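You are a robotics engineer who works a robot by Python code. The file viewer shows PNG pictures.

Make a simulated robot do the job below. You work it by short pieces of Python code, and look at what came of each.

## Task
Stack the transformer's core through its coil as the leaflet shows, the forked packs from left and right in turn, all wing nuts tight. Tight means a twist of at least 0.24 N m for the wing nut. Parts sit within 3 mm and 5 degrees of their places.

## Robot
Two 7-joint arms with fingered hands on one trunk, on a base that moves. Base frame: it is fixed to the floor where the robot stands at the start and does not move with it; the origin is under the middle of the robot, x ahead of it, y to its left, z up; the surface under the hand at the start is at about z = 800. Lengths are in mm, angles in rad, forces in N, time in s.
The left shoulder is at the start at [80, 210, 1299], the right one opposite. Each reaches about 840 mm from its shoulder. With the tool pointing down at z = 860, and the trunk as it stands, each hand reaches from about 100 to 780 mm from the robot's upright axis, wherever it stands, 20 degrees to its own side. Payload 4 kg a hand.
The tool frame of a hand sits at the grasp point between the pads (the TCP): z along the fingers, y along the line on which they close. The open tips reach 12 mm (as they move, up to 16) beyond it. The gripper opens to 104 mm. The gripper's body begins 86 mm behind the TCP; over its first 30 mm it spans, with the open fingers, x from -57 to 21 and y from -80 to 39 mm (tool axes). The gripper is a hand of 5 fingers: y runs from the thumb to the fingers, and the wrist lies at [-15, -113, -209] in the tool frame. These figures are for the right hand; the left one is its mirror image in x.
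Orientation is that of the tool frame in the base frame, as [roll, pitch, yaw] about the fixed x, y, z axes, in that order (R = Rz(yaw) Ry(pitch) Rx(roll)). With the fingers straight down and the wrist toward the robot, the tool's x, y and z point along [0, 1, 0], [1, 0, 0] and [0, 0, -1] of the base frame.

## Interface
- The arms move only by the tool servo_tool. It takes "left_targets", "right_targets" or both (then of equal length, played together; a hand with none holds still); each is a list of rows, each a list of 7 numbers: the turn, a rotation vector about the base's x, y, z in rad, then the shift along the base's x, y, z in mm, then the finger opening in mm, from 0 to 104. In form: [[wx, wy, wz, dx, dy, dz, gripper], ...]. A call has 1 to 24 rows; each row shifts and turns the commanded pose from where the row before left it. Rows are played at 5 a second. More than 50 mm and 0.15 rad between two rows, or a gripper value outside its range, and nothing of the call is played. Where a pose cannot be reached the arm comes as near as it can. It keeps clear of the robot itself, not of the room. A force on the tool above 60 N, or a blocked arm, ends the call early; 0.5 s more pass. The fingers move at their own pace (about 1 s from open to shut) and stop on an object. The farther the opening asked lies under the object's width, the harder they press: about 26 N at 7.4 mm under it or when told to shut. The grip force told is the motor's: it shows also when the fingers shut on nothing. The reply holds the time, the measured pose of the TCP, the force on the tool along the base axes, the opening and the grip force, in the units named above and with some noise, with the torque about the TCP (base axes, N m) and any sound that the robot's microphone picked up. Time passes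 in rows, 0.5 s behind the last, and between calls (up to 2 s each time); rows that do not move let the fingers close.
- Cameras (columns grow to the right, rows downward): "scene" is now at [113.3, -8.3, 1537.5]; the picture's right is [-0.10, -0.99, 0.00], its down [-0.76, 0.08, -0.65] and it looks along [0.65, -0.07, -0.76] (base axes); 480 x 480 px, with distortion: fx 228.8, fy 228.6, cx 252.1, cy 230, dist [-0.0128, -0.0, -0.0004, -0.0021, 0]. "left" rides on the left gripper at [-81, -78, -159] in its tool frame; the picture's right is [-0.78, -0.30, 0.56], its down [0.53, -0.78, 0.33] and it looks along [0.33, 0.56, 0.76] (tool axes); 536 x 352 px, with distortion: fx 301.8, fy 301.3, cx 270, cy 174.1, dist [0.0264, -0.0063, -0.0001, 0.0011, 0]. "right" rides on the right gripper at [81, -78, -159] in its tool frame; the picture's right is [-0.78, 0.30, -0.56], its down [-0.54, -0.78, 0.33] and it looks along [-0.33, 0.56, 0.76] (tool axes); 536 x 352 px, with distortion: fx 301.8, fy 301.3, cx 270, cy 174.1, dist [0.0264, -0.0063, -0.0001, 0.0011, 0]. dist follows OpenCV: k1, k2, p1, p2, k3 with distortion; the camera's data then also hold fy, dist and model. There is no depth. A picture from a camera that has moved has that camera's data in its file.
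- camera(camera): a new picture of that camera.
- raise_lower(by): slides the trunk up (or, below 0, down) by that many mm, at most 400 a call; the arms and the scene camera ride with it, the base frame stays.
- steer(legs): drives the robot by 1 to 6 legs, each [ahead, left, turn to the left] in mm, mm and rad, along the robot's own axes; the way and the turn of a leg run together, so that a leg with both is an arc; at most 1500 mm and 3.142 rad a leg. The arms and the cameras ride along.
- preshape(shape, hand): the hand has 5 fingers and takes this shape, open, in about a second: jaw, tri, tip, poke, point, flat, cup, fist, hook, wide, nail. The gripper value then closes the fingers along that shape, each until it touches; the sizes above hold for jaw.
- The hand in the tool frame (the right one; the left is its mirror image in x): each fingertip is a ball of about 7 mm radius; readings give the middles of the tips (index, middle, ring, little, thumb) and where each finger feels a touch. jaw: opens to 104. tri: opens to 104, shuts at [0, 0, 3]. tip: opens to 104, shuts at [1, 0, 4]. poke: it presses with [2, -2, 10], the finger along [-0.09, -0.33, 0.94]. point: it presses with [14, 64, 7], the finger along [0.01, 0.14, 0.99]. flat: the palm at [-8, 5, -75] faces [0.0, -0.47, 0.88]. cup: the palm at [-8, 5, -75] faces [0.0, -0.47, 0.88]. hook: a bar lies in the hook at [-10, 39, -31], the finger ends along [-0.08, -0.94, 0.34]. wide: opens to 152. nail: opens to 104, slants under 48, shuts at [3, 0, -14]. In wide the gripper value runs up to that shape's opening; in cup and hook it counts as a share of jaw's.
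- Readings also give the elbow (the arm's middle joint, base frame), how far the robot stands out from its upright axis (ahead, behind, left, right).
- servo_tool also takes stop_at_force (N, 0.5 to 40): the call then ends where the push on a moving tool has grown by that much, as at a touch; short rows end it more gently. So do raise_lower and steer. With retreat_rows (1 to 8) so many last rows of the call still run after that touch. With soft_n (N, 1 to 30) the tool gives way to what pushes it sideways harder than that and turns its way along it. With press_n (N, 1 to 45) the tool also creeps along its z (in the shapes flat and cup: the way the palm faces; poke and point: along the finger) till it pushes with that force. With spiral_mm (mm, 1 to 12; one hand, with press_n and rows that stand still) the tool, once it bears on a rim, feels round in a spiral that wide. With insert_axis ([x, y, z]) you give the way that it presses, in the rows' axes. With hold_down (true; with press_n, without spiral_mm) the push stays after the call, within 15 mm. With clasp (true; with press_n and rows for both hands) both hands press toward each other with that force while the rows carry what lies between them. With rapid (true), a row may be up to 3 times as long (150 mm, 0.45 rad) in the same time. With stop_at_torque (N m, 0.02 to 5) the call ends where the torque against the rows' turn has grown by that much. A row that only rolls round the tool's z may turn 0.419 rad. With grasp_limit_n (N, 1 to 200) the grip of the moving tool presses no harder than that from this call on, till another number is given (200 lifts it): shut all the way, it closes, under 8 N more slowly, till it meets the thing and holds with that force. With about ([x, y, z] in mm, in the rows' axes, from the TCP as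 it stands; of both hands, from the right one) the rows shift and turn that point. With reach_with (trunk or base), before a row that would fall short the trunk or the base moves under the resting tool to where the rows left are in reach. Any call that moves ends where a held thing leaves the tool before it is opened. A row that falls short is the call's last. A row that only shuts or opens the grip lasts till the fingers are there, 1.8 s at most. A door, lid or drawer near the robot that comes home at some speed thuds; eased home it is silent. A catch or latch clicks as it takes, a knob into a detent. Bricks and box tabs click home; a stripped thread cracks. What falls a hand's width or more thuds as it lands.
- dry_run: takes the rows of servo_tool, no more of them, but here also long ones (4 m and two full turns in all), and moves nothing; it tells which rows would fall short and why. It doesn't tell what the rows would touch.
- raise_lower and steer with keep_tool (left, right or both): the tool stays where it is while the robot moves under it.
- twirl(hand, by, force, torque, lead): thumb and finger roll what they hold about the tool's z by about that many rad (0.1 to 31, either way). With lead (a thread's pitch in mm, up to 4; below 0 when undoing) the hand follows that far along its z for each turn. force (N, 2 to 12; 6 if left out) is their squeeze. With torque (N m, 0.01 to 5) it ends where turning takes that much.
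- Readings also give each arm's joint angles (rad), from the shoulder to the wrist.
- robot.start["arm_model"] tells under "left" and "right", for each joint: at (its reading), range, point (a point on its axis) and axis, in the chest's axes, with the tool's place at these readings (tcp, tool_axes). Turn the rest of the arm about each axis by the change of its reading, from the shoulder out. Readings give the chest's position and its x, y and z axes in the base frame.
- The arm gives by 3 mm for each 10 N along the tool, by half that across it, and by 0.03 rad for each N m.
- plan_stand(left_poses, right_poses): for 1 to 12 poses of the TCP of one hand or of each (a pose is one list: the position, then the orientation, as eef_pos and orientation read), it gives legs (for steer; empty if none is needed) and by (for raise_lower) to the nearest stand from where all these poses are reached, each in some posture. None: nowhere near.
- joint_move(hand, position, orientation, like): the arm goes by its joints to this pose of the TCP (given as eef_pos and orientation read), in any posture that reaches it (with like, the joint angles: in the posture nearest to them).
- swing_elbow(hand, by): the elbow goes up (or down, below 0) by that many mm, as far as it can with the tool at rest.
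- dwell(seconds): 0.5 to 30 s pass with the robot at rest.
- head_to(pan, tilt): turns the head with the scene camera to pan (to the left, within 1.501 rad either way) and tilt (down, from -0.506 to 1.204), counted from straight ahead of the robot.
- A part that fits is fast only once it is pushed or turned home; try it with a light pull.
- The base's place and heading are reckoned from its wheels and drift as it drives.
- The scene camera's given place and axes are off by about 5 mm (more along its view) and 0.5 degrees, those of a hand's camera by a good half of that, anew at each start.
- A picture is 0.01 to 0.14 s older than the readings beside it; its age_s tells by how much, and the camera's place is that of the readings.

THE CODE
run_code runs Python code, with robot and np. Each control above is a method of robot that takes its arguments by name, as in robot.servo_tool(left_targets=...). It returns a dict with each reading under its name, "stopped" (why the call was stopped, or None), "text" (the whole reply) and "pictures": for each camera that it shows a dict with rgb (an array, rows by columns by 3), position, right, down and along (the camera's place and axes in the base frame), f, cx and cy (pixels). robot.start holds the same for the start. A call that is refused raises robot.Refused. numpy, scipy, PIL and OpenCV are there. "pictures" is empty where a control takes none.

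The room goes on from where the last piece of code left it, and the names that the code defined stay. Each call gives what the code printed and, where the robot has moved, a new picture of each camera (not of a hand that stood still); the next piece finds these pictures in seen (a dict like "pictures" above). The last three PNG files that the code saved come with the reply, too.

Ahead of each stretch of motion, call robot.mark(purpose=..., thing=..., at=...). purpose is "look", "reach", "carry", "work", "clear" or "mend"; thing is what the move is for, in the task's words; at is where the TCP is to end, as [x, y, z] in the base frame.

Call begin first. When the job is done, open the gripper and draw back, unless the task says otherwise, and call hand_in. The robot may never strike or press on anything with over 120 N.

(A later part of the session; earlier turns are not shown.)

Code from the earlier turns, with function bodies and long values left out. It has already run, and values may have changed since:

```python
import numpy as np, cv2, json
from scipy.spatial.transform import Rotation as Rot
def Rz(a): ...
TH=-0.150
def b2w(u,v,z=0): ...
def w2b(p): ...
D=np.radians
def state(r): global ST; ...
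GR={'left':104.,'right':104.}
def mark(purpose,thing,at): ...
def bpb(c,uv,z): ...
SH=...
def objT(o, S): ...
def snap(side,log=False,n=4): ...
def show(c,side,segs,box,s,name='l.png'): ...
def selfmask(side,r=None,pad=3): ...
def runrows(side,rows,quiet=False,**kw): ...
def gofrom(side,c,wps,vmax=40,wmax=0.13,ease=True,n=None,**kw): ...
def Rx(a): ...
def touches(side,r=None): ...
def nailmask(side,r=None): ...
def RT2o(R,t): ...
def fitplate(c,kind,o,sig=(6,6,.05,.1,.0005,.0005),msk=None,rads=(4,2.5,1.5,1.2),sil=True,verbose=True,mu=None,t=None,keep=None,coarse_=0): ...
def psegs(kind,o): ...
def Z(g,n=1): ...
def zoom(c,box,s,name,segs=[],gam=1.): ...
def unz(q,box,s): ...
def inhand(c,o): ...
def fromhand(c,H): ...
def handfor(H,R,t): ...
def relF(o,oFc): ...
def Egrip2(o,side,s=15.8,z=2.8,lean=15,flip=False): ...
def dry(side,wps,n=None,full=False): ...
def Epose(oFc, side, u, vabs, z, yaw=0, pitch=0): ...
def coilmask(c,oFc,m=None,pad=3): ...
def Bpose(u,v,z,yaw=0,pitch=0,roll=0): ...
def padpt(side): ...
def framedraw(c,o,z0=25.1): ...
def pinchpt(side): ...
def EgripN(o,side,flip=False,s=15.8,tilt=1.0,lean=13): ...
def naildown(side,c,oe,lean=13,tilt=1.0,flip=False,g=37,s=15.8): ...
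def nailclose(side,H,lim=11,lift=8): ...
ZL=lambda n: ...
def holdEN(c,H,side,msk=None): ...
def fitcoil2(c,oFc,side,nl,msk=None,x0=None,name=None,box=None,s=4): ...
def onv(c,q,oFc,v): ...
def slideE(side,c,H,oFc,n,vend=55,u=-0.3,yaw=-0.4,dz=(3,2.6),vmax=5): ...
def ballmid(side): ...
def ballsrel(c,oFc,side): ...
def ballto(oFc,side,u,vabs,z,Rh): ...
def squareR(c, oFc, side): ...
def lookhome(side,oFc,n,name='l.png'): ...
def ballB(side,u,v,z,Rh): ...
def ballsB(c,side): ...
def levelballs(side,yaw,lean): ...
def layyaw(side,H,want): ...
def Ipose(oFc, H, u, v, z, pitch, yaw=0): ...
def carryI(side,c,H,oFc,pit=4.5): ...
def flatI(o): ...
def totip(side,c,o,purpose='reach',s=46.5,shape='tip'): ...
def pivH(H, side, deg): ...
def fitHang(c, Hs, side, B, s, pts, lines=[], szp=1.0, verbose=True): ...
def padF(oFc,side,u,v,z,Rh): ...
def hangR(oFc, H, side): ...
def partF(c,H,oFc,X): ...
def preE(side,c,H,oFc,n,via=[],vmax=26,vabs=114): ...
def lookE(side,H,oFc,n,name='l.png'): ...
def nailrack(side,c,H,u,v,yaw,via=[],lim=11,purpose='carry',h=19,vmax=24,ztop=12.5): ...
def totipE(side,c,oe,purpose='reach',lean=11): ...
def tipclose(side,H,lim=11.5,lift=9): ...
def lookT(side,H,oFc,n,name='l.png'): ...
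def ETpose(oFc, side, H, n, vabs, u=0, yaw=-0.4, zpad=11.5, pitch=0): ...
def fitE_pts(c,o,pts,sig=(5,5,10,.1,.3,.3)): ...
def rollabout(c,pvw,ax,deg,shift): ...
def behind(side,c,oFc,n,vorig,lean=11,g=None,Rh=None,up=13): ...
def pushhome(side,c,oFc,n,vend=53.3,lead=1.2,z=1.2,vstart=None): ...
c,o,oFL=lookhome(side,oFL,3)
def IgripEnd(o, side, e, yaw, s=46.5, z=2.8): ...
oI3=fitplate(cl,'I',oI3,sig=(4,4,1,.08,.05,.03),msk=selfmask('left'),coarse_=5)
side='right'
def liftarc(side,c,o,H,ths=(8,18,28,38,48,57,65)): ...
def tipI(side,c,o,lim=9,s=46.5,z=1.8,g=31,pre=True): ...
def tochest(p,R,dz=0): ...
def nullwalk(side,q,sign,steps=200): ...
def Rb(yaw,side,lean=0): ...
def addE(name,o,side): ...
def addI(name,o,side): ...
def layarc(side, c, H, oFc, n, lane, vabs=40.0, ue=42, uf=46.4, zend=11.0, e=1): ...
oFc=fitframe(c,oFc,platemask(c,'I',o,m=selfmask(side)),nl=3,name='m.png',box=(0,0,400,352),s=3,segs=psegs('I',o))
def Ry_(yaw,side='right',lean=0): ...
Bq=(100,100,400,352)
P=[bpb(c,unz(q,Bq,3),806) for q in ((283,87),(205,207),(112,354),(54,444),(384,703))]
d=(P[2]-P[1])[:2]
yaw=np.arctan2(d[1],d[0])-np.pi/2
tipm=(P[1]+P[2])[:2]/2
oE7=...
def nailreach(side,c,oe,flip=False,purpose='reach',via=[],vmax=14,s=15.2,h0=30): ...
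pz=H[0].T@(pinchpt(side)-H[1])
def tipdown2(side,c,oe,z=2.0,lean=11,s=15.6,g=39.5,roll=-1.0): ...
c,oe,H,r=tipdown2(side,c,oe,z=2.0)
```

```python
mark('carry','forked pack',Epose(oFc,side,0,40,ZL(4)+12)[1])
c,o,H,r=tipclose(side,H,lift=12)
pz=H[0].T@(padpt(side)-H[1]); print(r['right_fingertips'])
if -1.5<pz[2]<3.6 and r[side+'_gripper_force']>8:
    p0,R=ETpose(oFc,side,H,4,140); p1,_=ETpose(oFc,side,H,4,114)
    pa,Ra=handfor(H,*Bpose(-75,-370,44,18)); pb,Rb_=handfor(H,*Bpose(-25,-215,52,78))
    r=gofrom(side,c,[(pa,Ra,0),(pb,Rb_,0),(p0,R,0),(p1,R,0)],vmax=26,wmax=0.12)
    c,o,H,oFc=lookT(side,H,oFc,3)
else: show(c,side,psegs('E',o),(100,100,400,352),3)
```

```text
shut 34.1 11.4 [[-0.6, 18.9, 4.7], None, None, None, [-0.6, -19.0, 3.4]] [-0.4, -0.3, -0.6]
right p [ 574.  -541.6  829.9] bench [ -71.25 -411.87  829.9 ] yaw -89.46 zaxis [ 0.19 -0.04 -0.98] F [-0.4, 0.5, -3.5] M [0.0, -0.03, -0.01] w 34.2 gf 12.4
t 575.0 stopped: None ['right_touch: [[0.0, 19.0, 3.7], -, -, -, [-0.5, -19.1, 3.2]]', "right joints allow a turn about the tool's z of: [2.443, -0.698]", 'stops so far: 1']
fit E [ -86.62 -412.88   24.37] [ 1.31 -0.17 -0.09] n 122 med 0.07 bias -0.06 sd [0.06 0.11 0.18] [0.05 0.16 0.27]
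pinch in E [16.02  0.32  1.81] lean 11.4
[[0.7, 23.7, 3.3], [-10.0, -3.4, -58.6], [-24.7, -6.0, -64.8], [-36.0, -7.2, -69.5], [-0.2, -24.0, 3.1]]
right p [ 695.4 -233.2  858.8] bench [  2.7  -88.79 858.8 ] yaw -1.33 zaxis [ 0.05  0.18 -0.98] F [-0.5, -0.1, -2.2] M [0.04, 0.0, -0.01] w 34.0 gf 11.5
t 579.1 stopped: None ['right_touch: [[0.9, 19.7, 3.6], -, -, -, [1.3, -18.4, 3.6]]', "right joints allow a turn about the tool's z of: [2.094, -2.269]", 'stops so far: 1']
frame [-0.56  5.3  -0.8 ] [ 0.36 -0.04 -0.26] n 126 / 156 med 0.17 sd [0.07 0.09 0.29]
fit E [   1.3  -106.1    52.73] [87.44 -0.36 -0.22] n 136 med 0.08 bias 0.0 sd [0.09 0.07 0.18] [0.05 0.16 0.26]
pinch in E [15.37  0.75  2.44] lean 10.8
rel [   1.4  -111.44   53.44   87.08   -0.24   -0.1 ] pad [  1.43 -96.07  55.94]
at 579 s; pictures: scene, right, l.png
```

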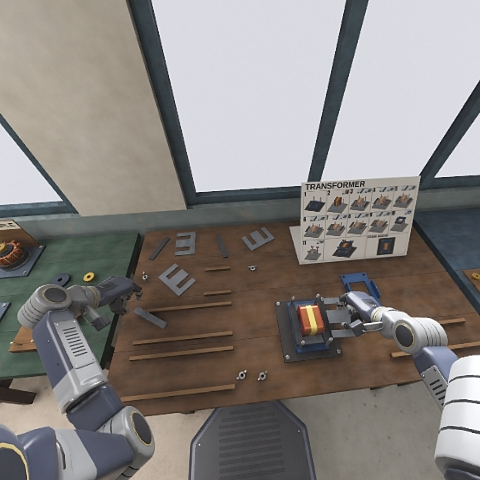

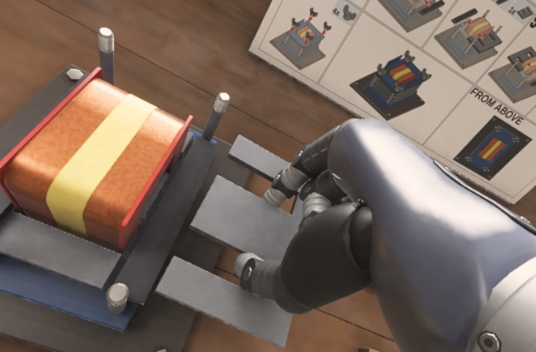

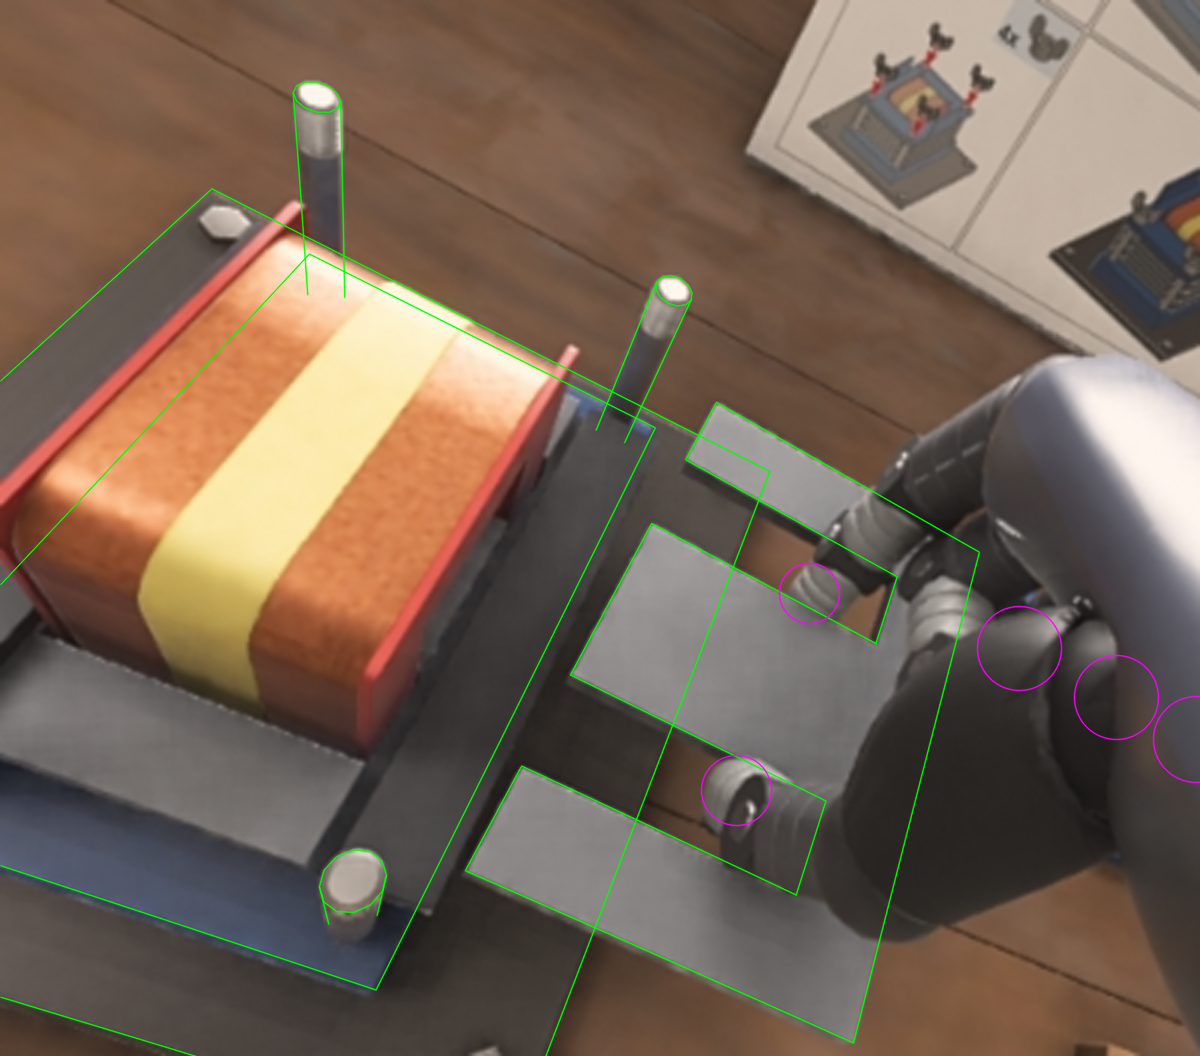

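```python
def slideT(side,c,H,oFc,n,vend=55,zpad=11.8,u=0,yaw=-0.4,pitch=0,lane=None):
    lane=lane or side
    RF,tF=objT(oFc,SH); pz=H[0].T@(padpt(side)-H[1])
    def hp_(vabs):
        R,t=Epose(oFc,lane,u,vabs,0,yaw,pitch); z=(RF.T@(R@pz+t-tF))[2]
        return handfor(H,*Epose(oFc,lane,u,vabs,ZL(n)+zpad-z,yaw,pitch))
    p1,R=hp_(107); p2,_=hp_(vend); mark('carry','forked pack',p2)
    r=gofrom(side,c,[(p1,R,0),(p2,R,0)],vmax=5,wmax=0.025,stop_at_force=2.5); touches(side,r)
    return r
r=slideT(side,c,H,oFc,4,vend=55.5)
c,o,H,oFc=lookT(side,H,oFc,3)
```

```text
right p [ 701.9 -178.   858.1] bench [  0.88 -33.24 858.1 ] yaw 1.57 zaxis [ 0.04  0.19 -0.98] F [0.2, 0.4, -3.5] M [-0.05, 0.0, 0.0] w 34.0 gf 11.4
t 583.0 stopped: None ['right_touch: [[1.1, 20.0, 4.1], -, -, -, [1.3, -18.1, 2.8]]', "right joints allow a turn about the tool's z of: [1.92, -2.094]", 'stops so far: 1']
  touch 0 [1.1, 20.0, 4.1] bench [ 20.87 -30.84 854.57]
  touch 4 [1.3, -18.1, 2.8] bench [-17.23 -31.93 855.34]
frame [-1.14  5.07 -1.75] [ 0.4 -0.2 -0.4] n 164 / 178 med 0.18 sd [0.06 0.11 0.36]
fit E [ -2.4  -50.05  51.41] [91.01  1.03 -5.25] n 48 med 0.14 bias 0.06 sd [0.25 0.35 0.69] [0.12 0.34 0.81]
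pinch in E [14.98 -0.5  -0.37] lean 5.7
rel [ -1.28 -55.29  52.98  90.52  -5.45   1.43] pad [ -0.92 -40.33  54.02]
at 583 s; pictures: scene, right, l.png
```

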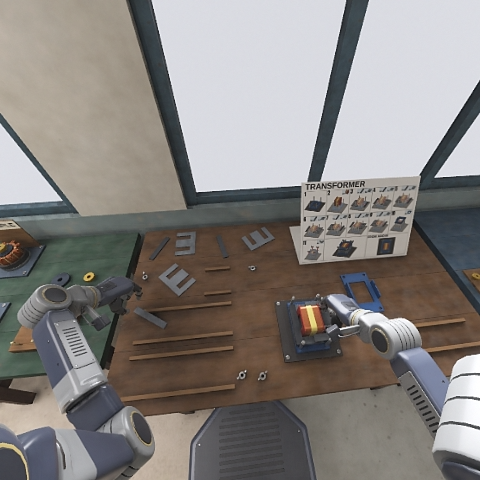

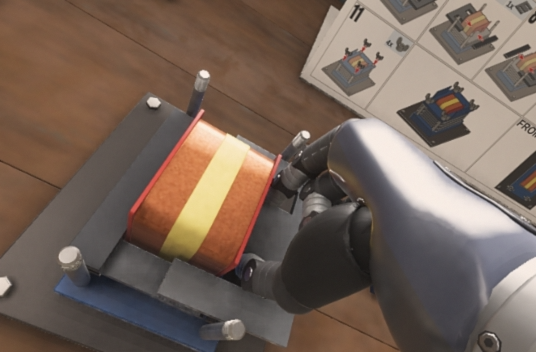

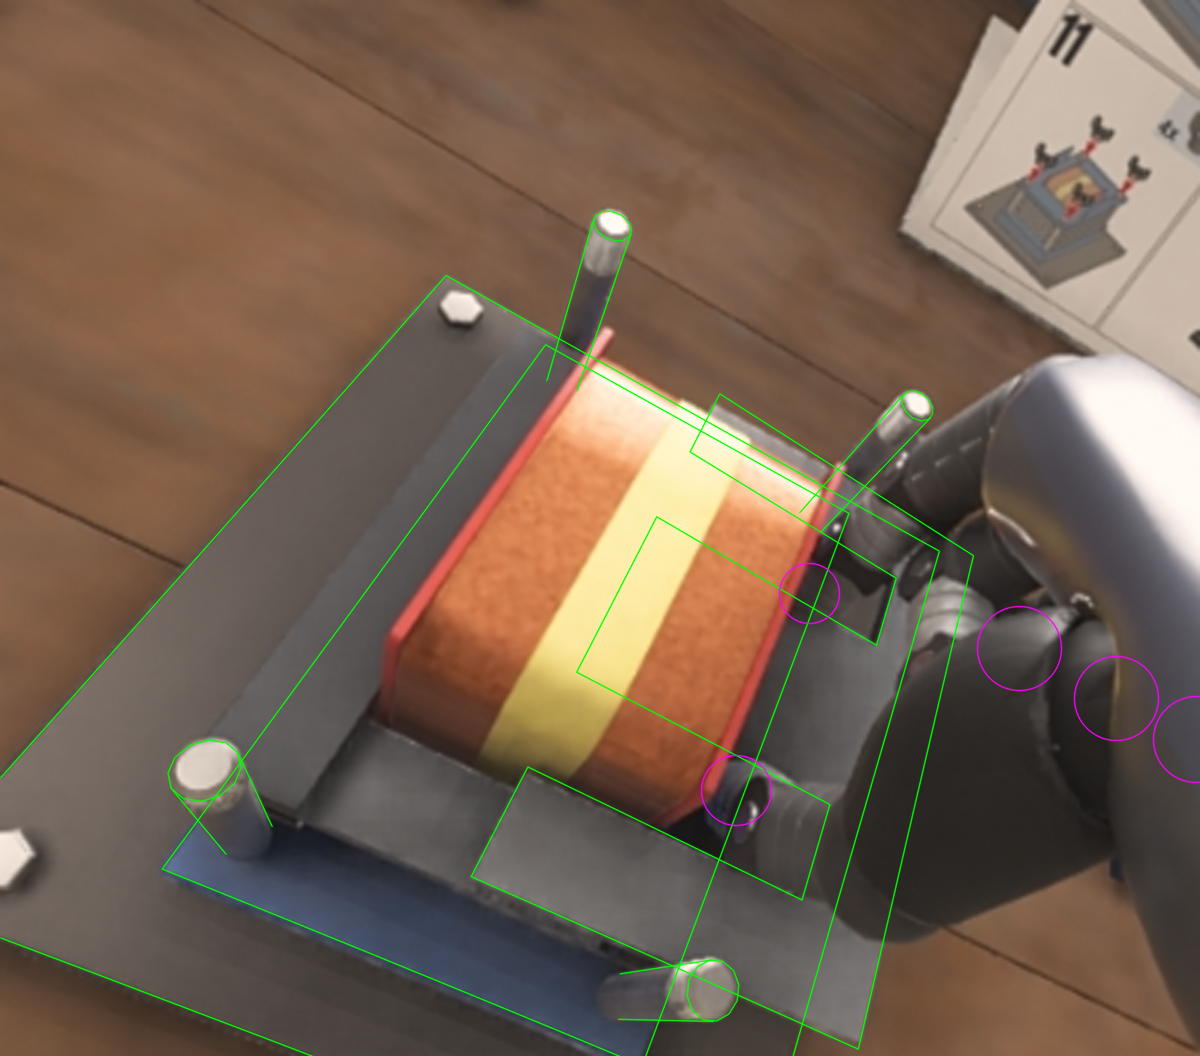

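```python
r=runrows(side,Z(39,1)); touches(side,r)
c=snap(side); o=fitplate(c,'E',RT2o(*Epose(oFc,side,0,55.5,ZL(4))),sig=(1.5,3,1.2,.03,.02,.02),msk=coilmask(c,oFc,selfmask(side)),coarse_=3); print(relF(o,oFc))
T=r.get(side+'_touch')
if not T or all(t is None or t[2]>8 for t in T):
    c,o,oFc=behind(side,c,oFc,4,abs(relF(o,oFc)[1]))
else: show(c,side,psegs('E',o)+framedraw(c,oFc),(0,0,400,352),3)
```

```text
right p [ 702.2 -177.8  858.5] bench [  1.14 -33.   858.5 ] yaw 1.57 zaxis [ 0.04  0.19 -0.98] F [-0.2, 0.4, 0.3] M [0.0, -0.01, 0.0] w 39.0 gf 0.0
t 584.1 stopped: None ['left_mean force: [0.04, -0.03, -0.06]', 'right_mean force: [0.12, -0.24, -1.08]', "right joints allow a turn about the tool's z of: [1.92, -2.094]", 'stops so far: 1']
fit E [ -1.26 -51.15  41.16] [90.95 -0.18 -0.08] n 55 med 0.08 bias 0.01 sd [0.19 0.24 0.48] [0.11 0.34 0.8 ]
[ -0.22 -56.37  42.72  90.55  -0.28   0.22]
right p [ 694.6 -226.   847.1] bench [  0.83 -81.79 847.1 ] yaw 0.63 zaxis [ 0.03  0.18 -0.98] F [-0.8, -0.6, 0.0] M [0.02, 0.03, 0.0] w 40.0 gf 0.1
t 586.0 stopped: None ["right joints allow a turn about the tool's z of: [2.094, -2.094]", 'stops so far: 1']
fit E [ -0.41 -51.27  41.6 ] [91.17 -0.36 -0.22] n 138 med 0.08 bias 0.02 sd [0.07 0.04 0.2 ] [0.06 0.13 0.43]
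frame [-0.5   5.22 -1.13] [ 0.41 -0.07 -0.42] n 120 / 134 med 0.23 sd [0.06 0.11 0.34]
rel [  0.01 -56.54  42.66  90.76  -0.3    0.07]
[[ 26.23 -87.45  43.69]
 [-27.26 -88.85  45.06]]
at 586 s; pictures: scene, right, l.png
```

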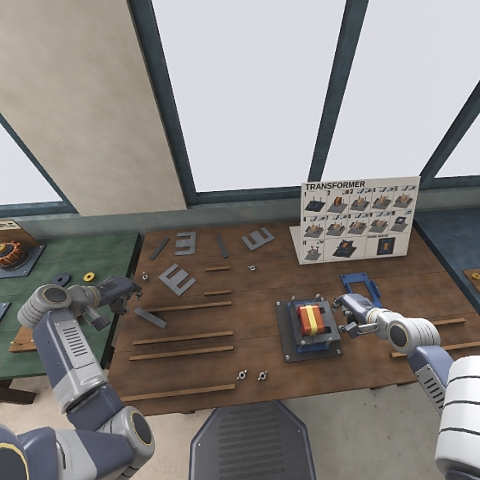

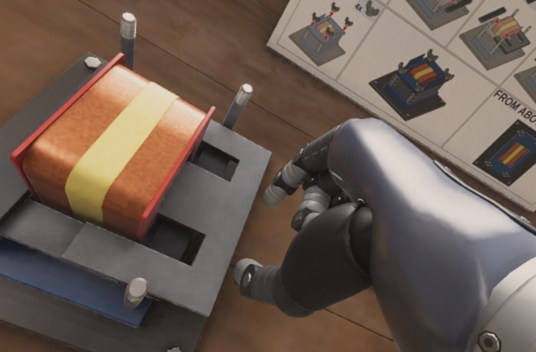

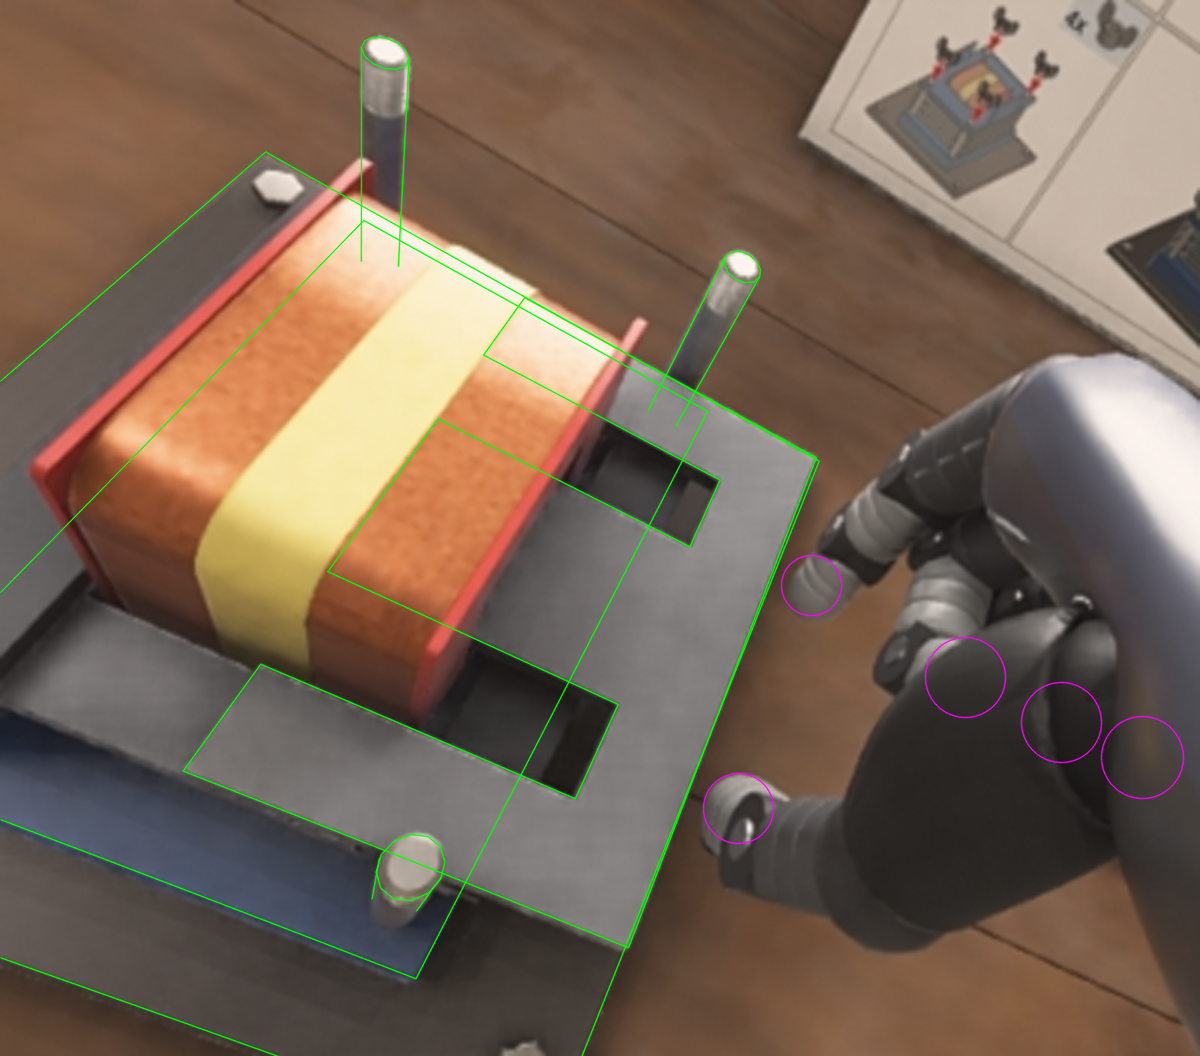

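```python
r=pushhome(side,c,oFc,4,vend=53.3,lead=0.5,z=0.3)
c,o,oFc=lookhome(side,oFc,4)
zoom(c,(0,150,300,352),4,'m.png',[],gam=0.6)
```

```text
right p [ 701.6 -191.2  845. ] bench [  2.55 -46.34 845.  ] yaw -0.65 zaxis [ 0.03  0.18 -0.98] F [0.1, -0.6, 0.5] M [-0.01, 0.01, 0.01] w 40.0 gf 0.1
t 588.3 stopped: None ['right_touch: [-, -, -, -, [6.4, -27.5, 4.1]]', "right joints allow a turn about the tool's z of: [1.92, -2.094]", 'stops so far: 1']
  touch 4 [6.4, -27.5, 4.1] bench [-24.86 -39.   842.05]
frame [ 0.55  5.35 -1.1 ] [ 0.54 -0.08 -0.36] n 156 / 174 med 0.2 sd [0.06 0.09 0.27]
balls [[ 27.48 -53.14  42.37]
 [-26.03 -53.11  43.82]]
fit E [  0.64 -22.68  42.21] [89.48 -0.25  0.04] n 56 med 0.05 bias 0.05 sd [0.12 0.07 0.34] [0.09 0.17 0.28]
rel [  0.1  -28.09  43.27  88.93  -0.04   0.11]
at 588 s; pictures: scene, right, l.png, m.png
```

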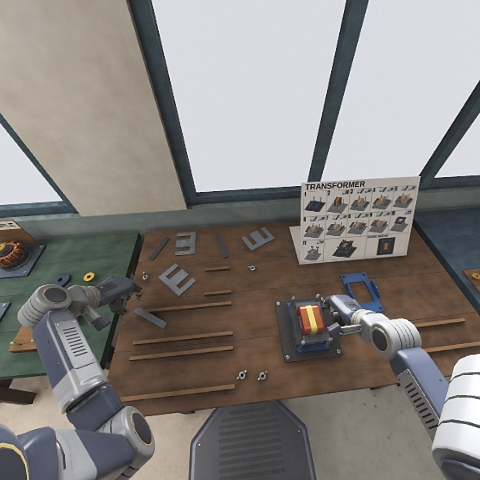

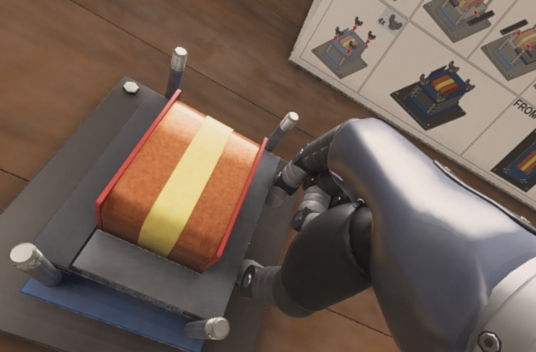

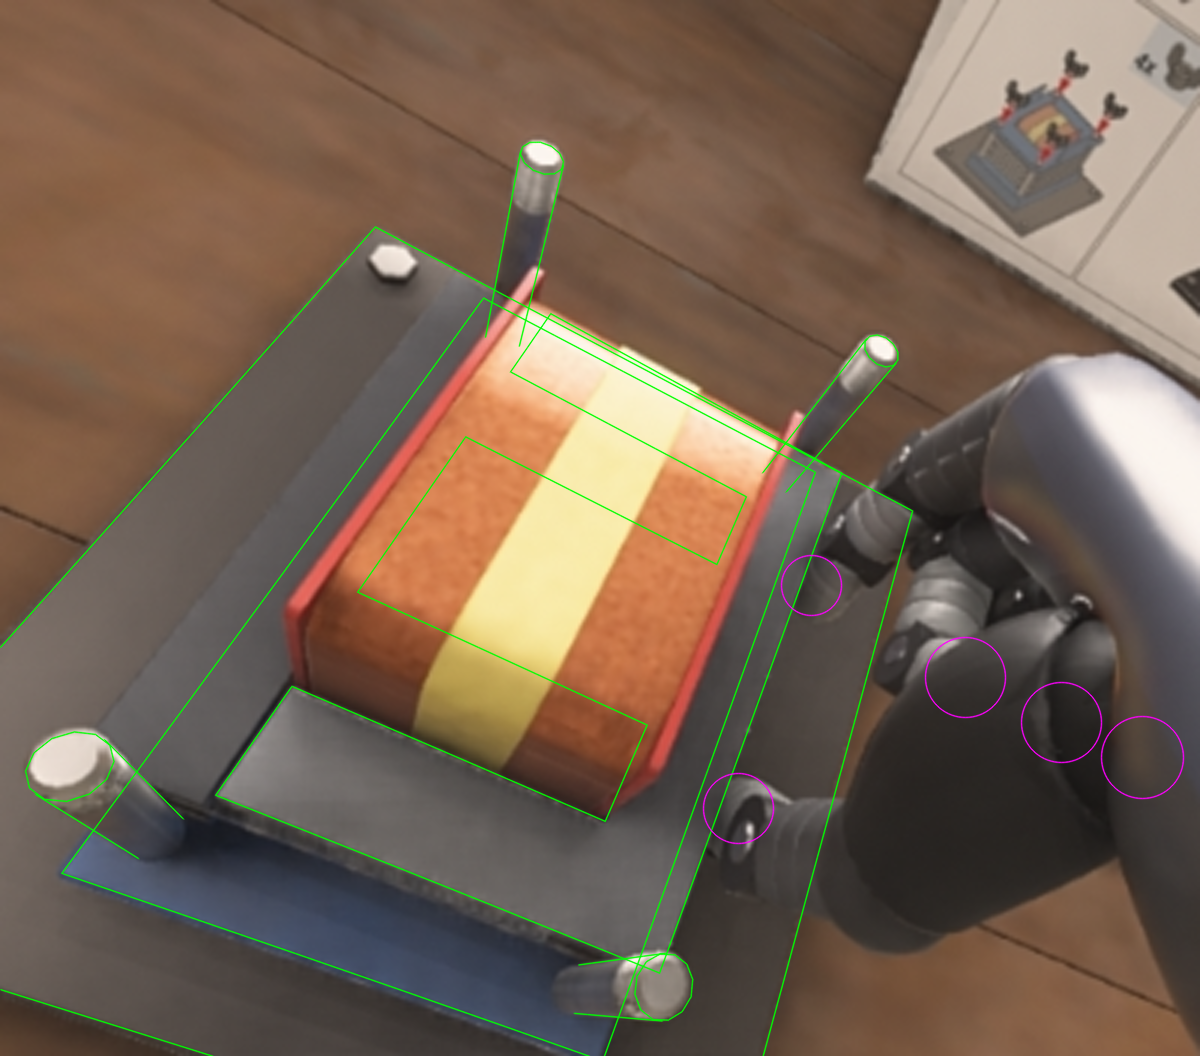

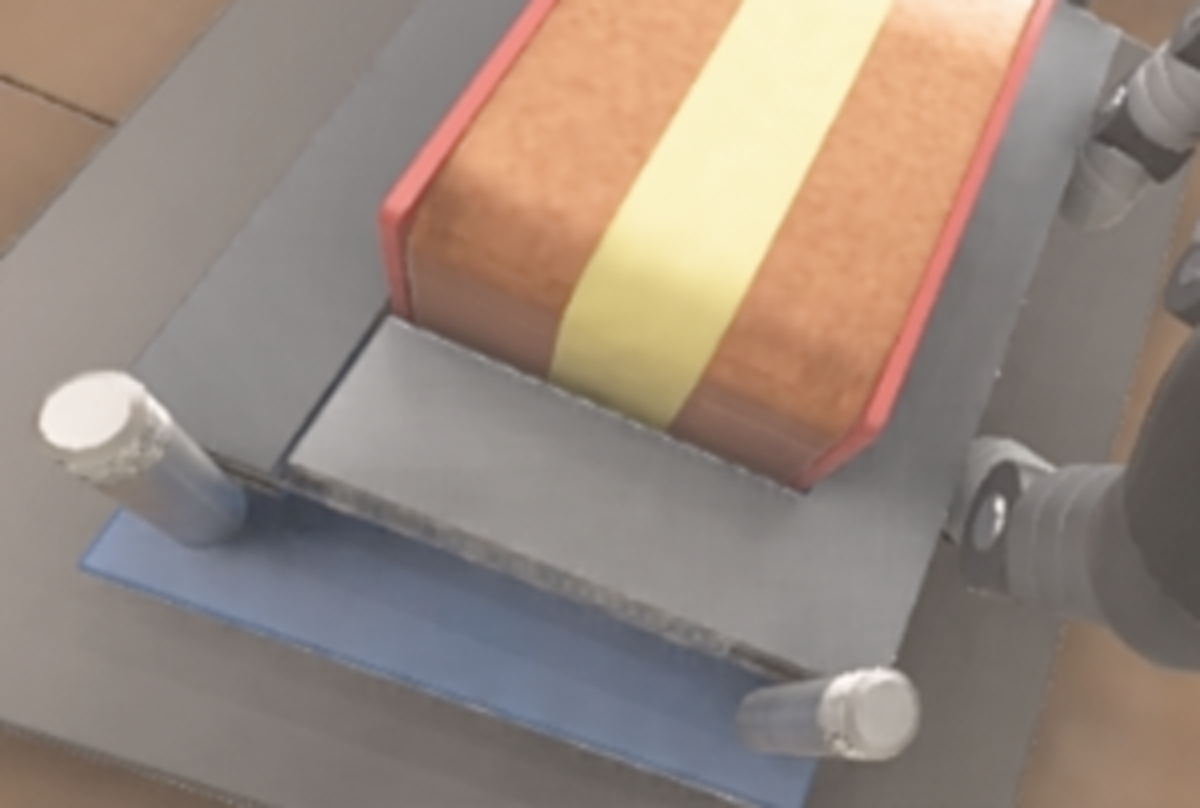

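```python
g=GR[side]; pe=b2w(-25,-235,885)
mark('clear','forked pack',pe)
r=gofrom(side,c,[(ballto(oFc,side,0,72,ZL(4)+6,c['hR']),c['hR'],g),(pe,c['hR'],g)],vmax=42,quiet=True)
side='left'; c=snap(side)
oI3=fitplate(c,'I',oI3,sig=(4,4,1,.08,.05,.03),msk=selfmask('left'),coarse_=5)
show(c,'left',psegs('I',oI3),(136,100,536,352),3)
def IgripEnd(o,side,e,yaw,s=46.5,z=2.0):
    # pinch at the end e (+1/-1 along the part's x), the pinch line along the part's width, heading nearest to yaw
    R,t=objT(o,SH); best=None
    for sg in (1,-1):
        y=sg*R[:,1]; zt=np.array([0,0,-1.]); zt=zt-y*(zt@y); zt/=np.linalg.norm(zt); Rg=np.c_[np.cross(y,zt),y,zt]
        d=abs((np.degrees(np.arctan2(y[1],y[0])-TH)-yaw+180)%360-180)
        if best is None or d<best[0]: best=(d,Rg)
    Rg=best[1]; return R@np.array([e*s,0,z])+t-Rg@padpt(side),Rg
pg,Rg=IgripEnd(oI3,side,1,-30); print(w2b(pg),Rz(-TH)@Rg, ST['left_joint angles'])
Rl=Ry_(-90,'left')
dry(side,[(pg,Rg,31),(b2w(65,470,915),Ry_(-31,'left'),0),(b2w(30,300,960),Ry_(-70,'left'),0),(b2w(0,110,1010),Rl,0),(b2w(0,-45,1010),Rl,0),(b2w(-8,-45,960),Rl,0),(b2w(47,-36,900),Rl,0),(b2w(47,-36,860),Rl,0)])
```

```text
fit I [ 71.58 485.27   8.84] [ 59.03 -14.    -7.02] n 132 med 0.09 bias -0.13 sd [0.15 0.17 0.4 ] [0.24 0.63 1.01]
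[ 94.28 526.96 819.79] [[ 0.53  0.82  0.2 ]
 [ 0.85 -0.51 -0.13]
 [-0.    0.24 -0.97]] [0.307, 0.171, 0.321, 1.58, 0.541, -1.478, -1.154]
every row is in reach
at 590 s; pictures: scene, right, l.png
```

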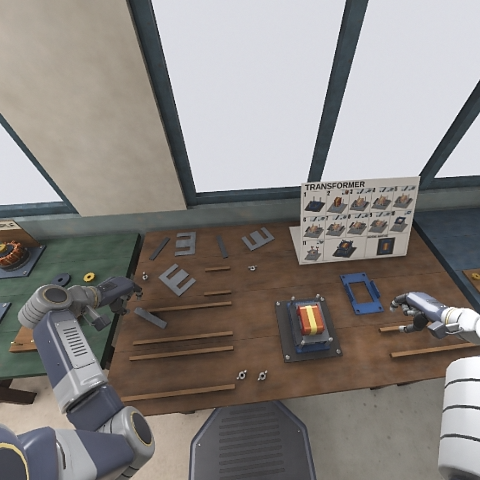

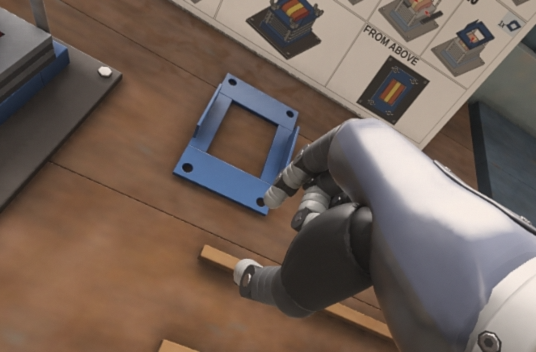

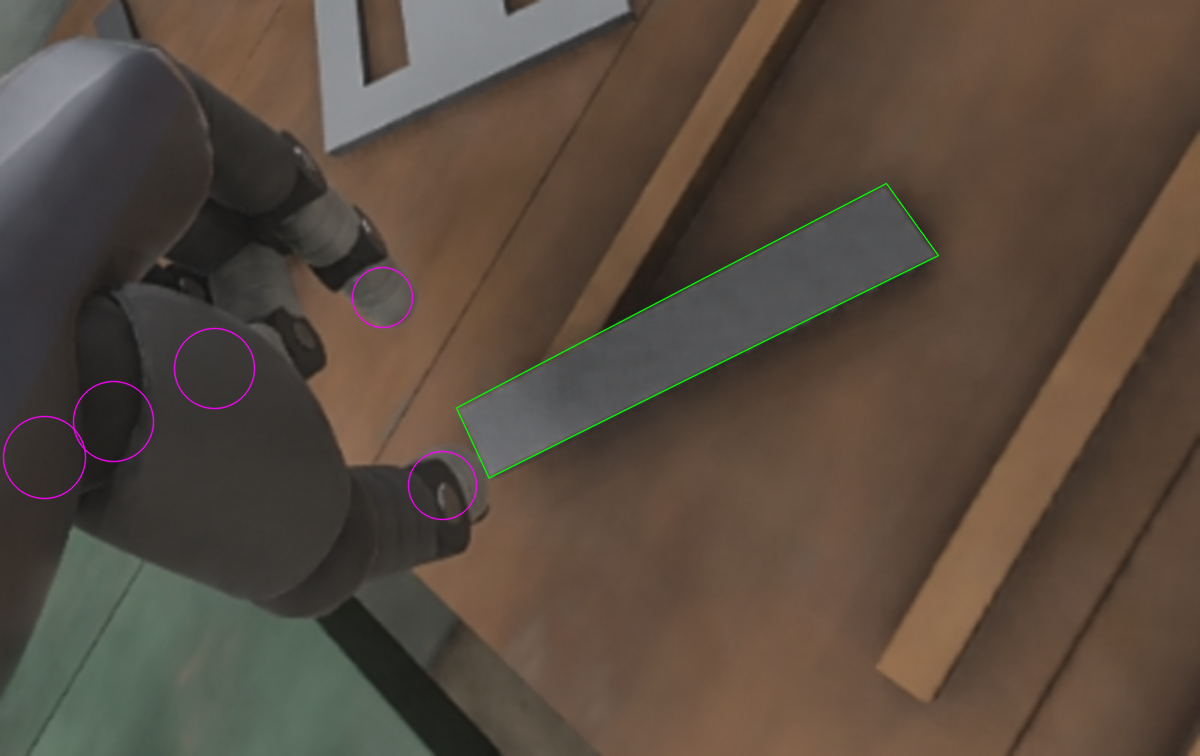

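```python
def tipEnd(side,c,o,e,yaw,z=2.0,s=46.3,g=30,lim=9,sig=(3,3,1.2,.05,.04,.02),close=True):
    pg,Rg=IgripEnd(o,side,e,yaw,s=s,z=z); up=-Rg[:,2]
    r=gofrom(side,c,[(pg+up*17,Rg,g)],vmax=12,quiet=True)
    if abs(r[side+'_gripper_width']-g)>4: r=runrows(side,Z(g,1),quiet=True)
    c=snap(side); o=fitplate(c,'I',o,sig=sig,msk=selfmask(side),coarse_=3); pg,Rg=IgripEnd(o,side,e,yaw,s=s,z=z)
    r=gofrom(side,c,[(pg+up*0.3,Rg,g)],vmax=5,stop_at_force=3,quiet=True); print('down',r['stopped'],r.get(side+'_touch'))
    for k in range(2):
        c=snap(side); o=fitplate(c,'I',o,sig=sig,msk=selfmask(side)); H=inhand(c,o); pz=H[0].T@(padpt(side)-H[1])
        print('pad in I',pz,'thumb',(H[0].T@(padpt(side)+[0,-9.5,-.4]-H[1]))[2].round(1),'index',(H[0].T@(padpt(side)+[0,9.5,.6]-H[1]))[2].round(1))
        if k or r['stopped'] or (abs(pz[2]-z)<0.45 and abs(abs(pz[0])-s)<1.2): break
        d=IgripEnd(o,side,e,yaw,s=s,z=z)[0]-c['hp']; r=runrows(side,[[0,0,0,*map(float,d),float(g)]],quiet=True)
    return c,o,H,r
mark('reach','straight pack',pg)
c,o,H0,r=tipEnd(side,c,oI3,1,-30,z=1.8)
show(c,'left',psegs('I',o),(200,120,460,300),4)
```

```text
fit I [ 71.67 483.57   7.53] [ 59.17 -13.59  -7.46] n 114 med 0.09 bias -0.05 sd [0.2  0.22 0.35] [0.46 0.92 0.73]
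down None None
fit I [ 71.19 484.25   7.59] [ 59.69 -14.26  -8.31] n 110 med 0.09 bias -0.05 sd [0.17 0.22 0.3 ] [0.45 0.86 0.69]
pad in I [46.22  0.19  1.79] thumb 2.3 index 1.1
at 593 s; pictures: scene, left, l.png
```

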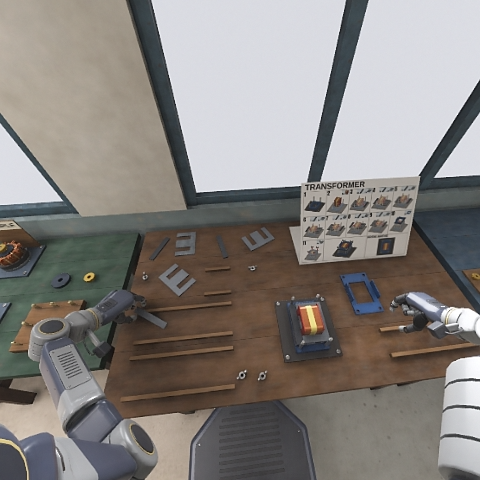

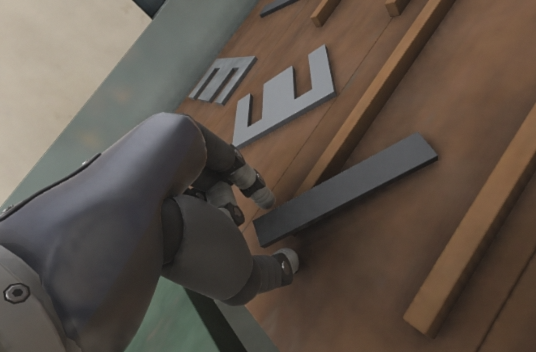

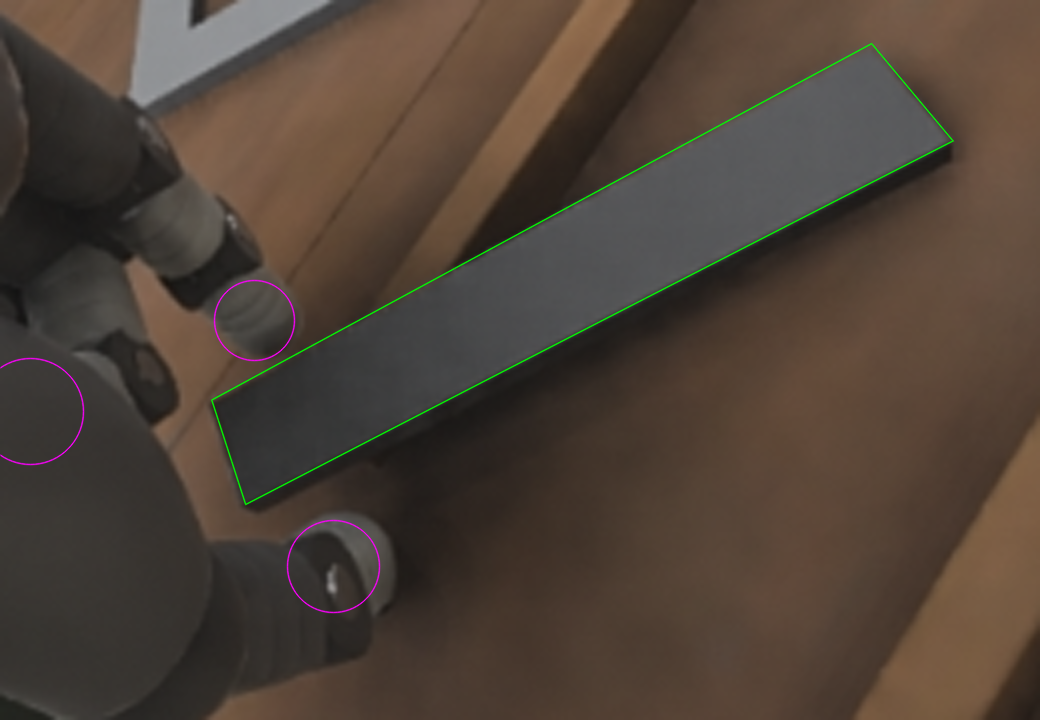

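```python
def liftarc2(side,c,o,H,ths=(17,27,37,47,56,64),extra=15):
    R,t=objT(o,SH); p0=H[0].T@(padpt(side)-H[1]); e=-np.sign(p0[0]); L=57.15+abs(p0[0])
    d=R[:,0]*e; th0=-np.degrees(np.arcsin(d[2])); d[2]=0; d/=np.linalg.norm(d)
    w=np.array([-d[1],d[0],0]); w*=np.sign(w@c['hR'][:,1]); zt=np.array([0,0,-1.]); Ru=np.c_[np.cross(w,zt),w,zt]
    rv=Rot.from_matrix(Ru@c['hR'].T).as_rotvec(); pad0=c['hp']+c['hR']@padpt(side)
    P=lambda th: -d*(L*np.cos(D(th))-p0[2]*np.sin(D(th))+max(th-th0,0)*0.03)+np.array([0,0,L*np.sin(D(th))+p0[2]*np.cos(D(th))])
    out=[]
    for th in [x for x in ths if x>th0+3]:
        Rh=Rot.from_rotvec(rv*min(1,(th-th0)/28)).as_matrix()@c['hR']; out.append((pad0+P(th)-P(th0)-Rh@padpt(side),Rh,0))
    out.append((out[-1][0]+d*7+[0,0,extra],Ru,0)); return out
r=runrows(side,Z(0,1),grasp_limit_n=9); print(r['left_fingertips'])
c=snap(side); o=fitplate(c,'I',o,sig=(2,2,1,.05,.04,.02),msk=selfmask(side)); H0=inhand(c,o); pz=H0[0].T@(padpt(side)-H0[1]); print(pz)
if r[side+'_gripper_force']>7 and 0.5<pz[2]<3.0:
    mark('carry','straight pack',padF(oFL,side,47,-40,ZL(5)+10,Ry_(-90,'left')))
    r=gofrom(side,c,liftarc2(side,c,o,H0),vmax=10,wmax=0.06); print(r['left_fingertips'])
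    c=snap(side); Hh=pivH(H0,side,-(68-8)); o=fromhand(c,Hh)
    o=fitplate(c,'I',o,sig=(3,3,3,.1,.1,.1),msk=selfmask(side),verbose=False) if False else o
BH2=(240,140,440,300); zoom(c,BH2,6,'l.png',psegs('I',o),gam=0.7)
```

```text
left p [877.9 360.9 819.8] bench [ 94.37 525.91 819.8 ] yaw -31.9 zaxis [ 0.18 -0.15 -0.97] F [2.7, -0.5, 2.5] M [-0.03, -0.01, -0.03] w 12.7 gf 9.4
t 594.1 stopped: None ['left_mean force: [0.36, -0.01, 0.37]', 'left_touch: [[-2.9, 2.9, 6.9], -, -, -, -]', 'right_mean force: [0.01, 0.13, -0.06]', "left joints allow a turn about the tool's z of: [2.094, -4.189]", 'stops so far: 1']
[[-2.2, 5.6, 3.0], [9.3, -4.0, -53.0], [23.4, -7.5, -61.1], [36.0, -7.2, -66.1], [0.6, -6.2, 0.4]]
fit I [ 78.11 484.52  10.42] [ 48.87 -30.31  -9.16] n 73 med 0.26 bias 0.29 sd [0.98 0.44 0.79] [0.45 0.84 1.01]
[41.36 10.71  6.11]
at 594 s; pictures: scene, left, l.png
```

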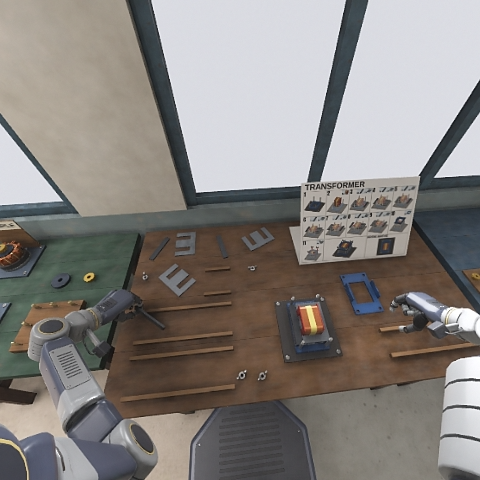

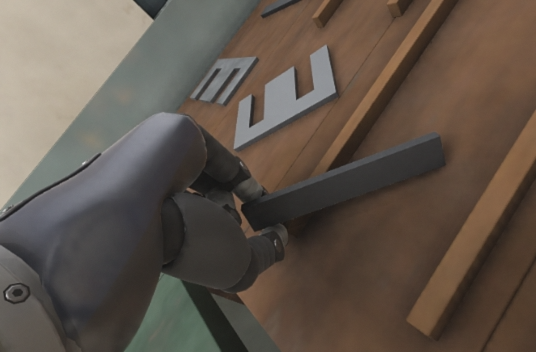

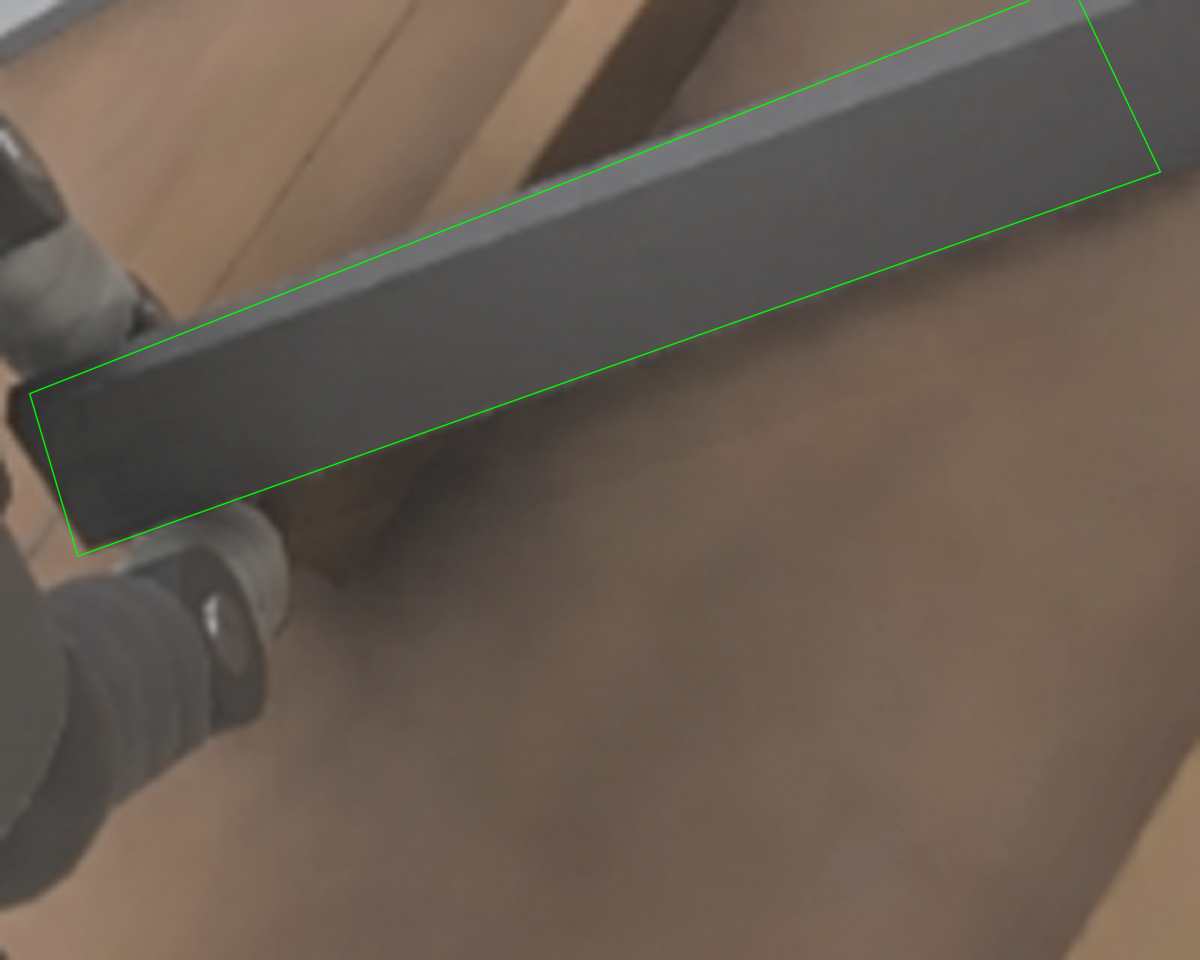

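```python
zoom(c,(180,110,480,330),4,'l.png',[],gam=0.6); touches(side,r); print(ballsB(c,side))
```

```text
touch 0 [-2.9, 2.9, 6.9] bench [ 96.6  521.1  813.77]
[[ 97.86 519.2   18.44]
 [ 89.08 527.97  18.2 ]]
at 594 s; pictures: l.png
```

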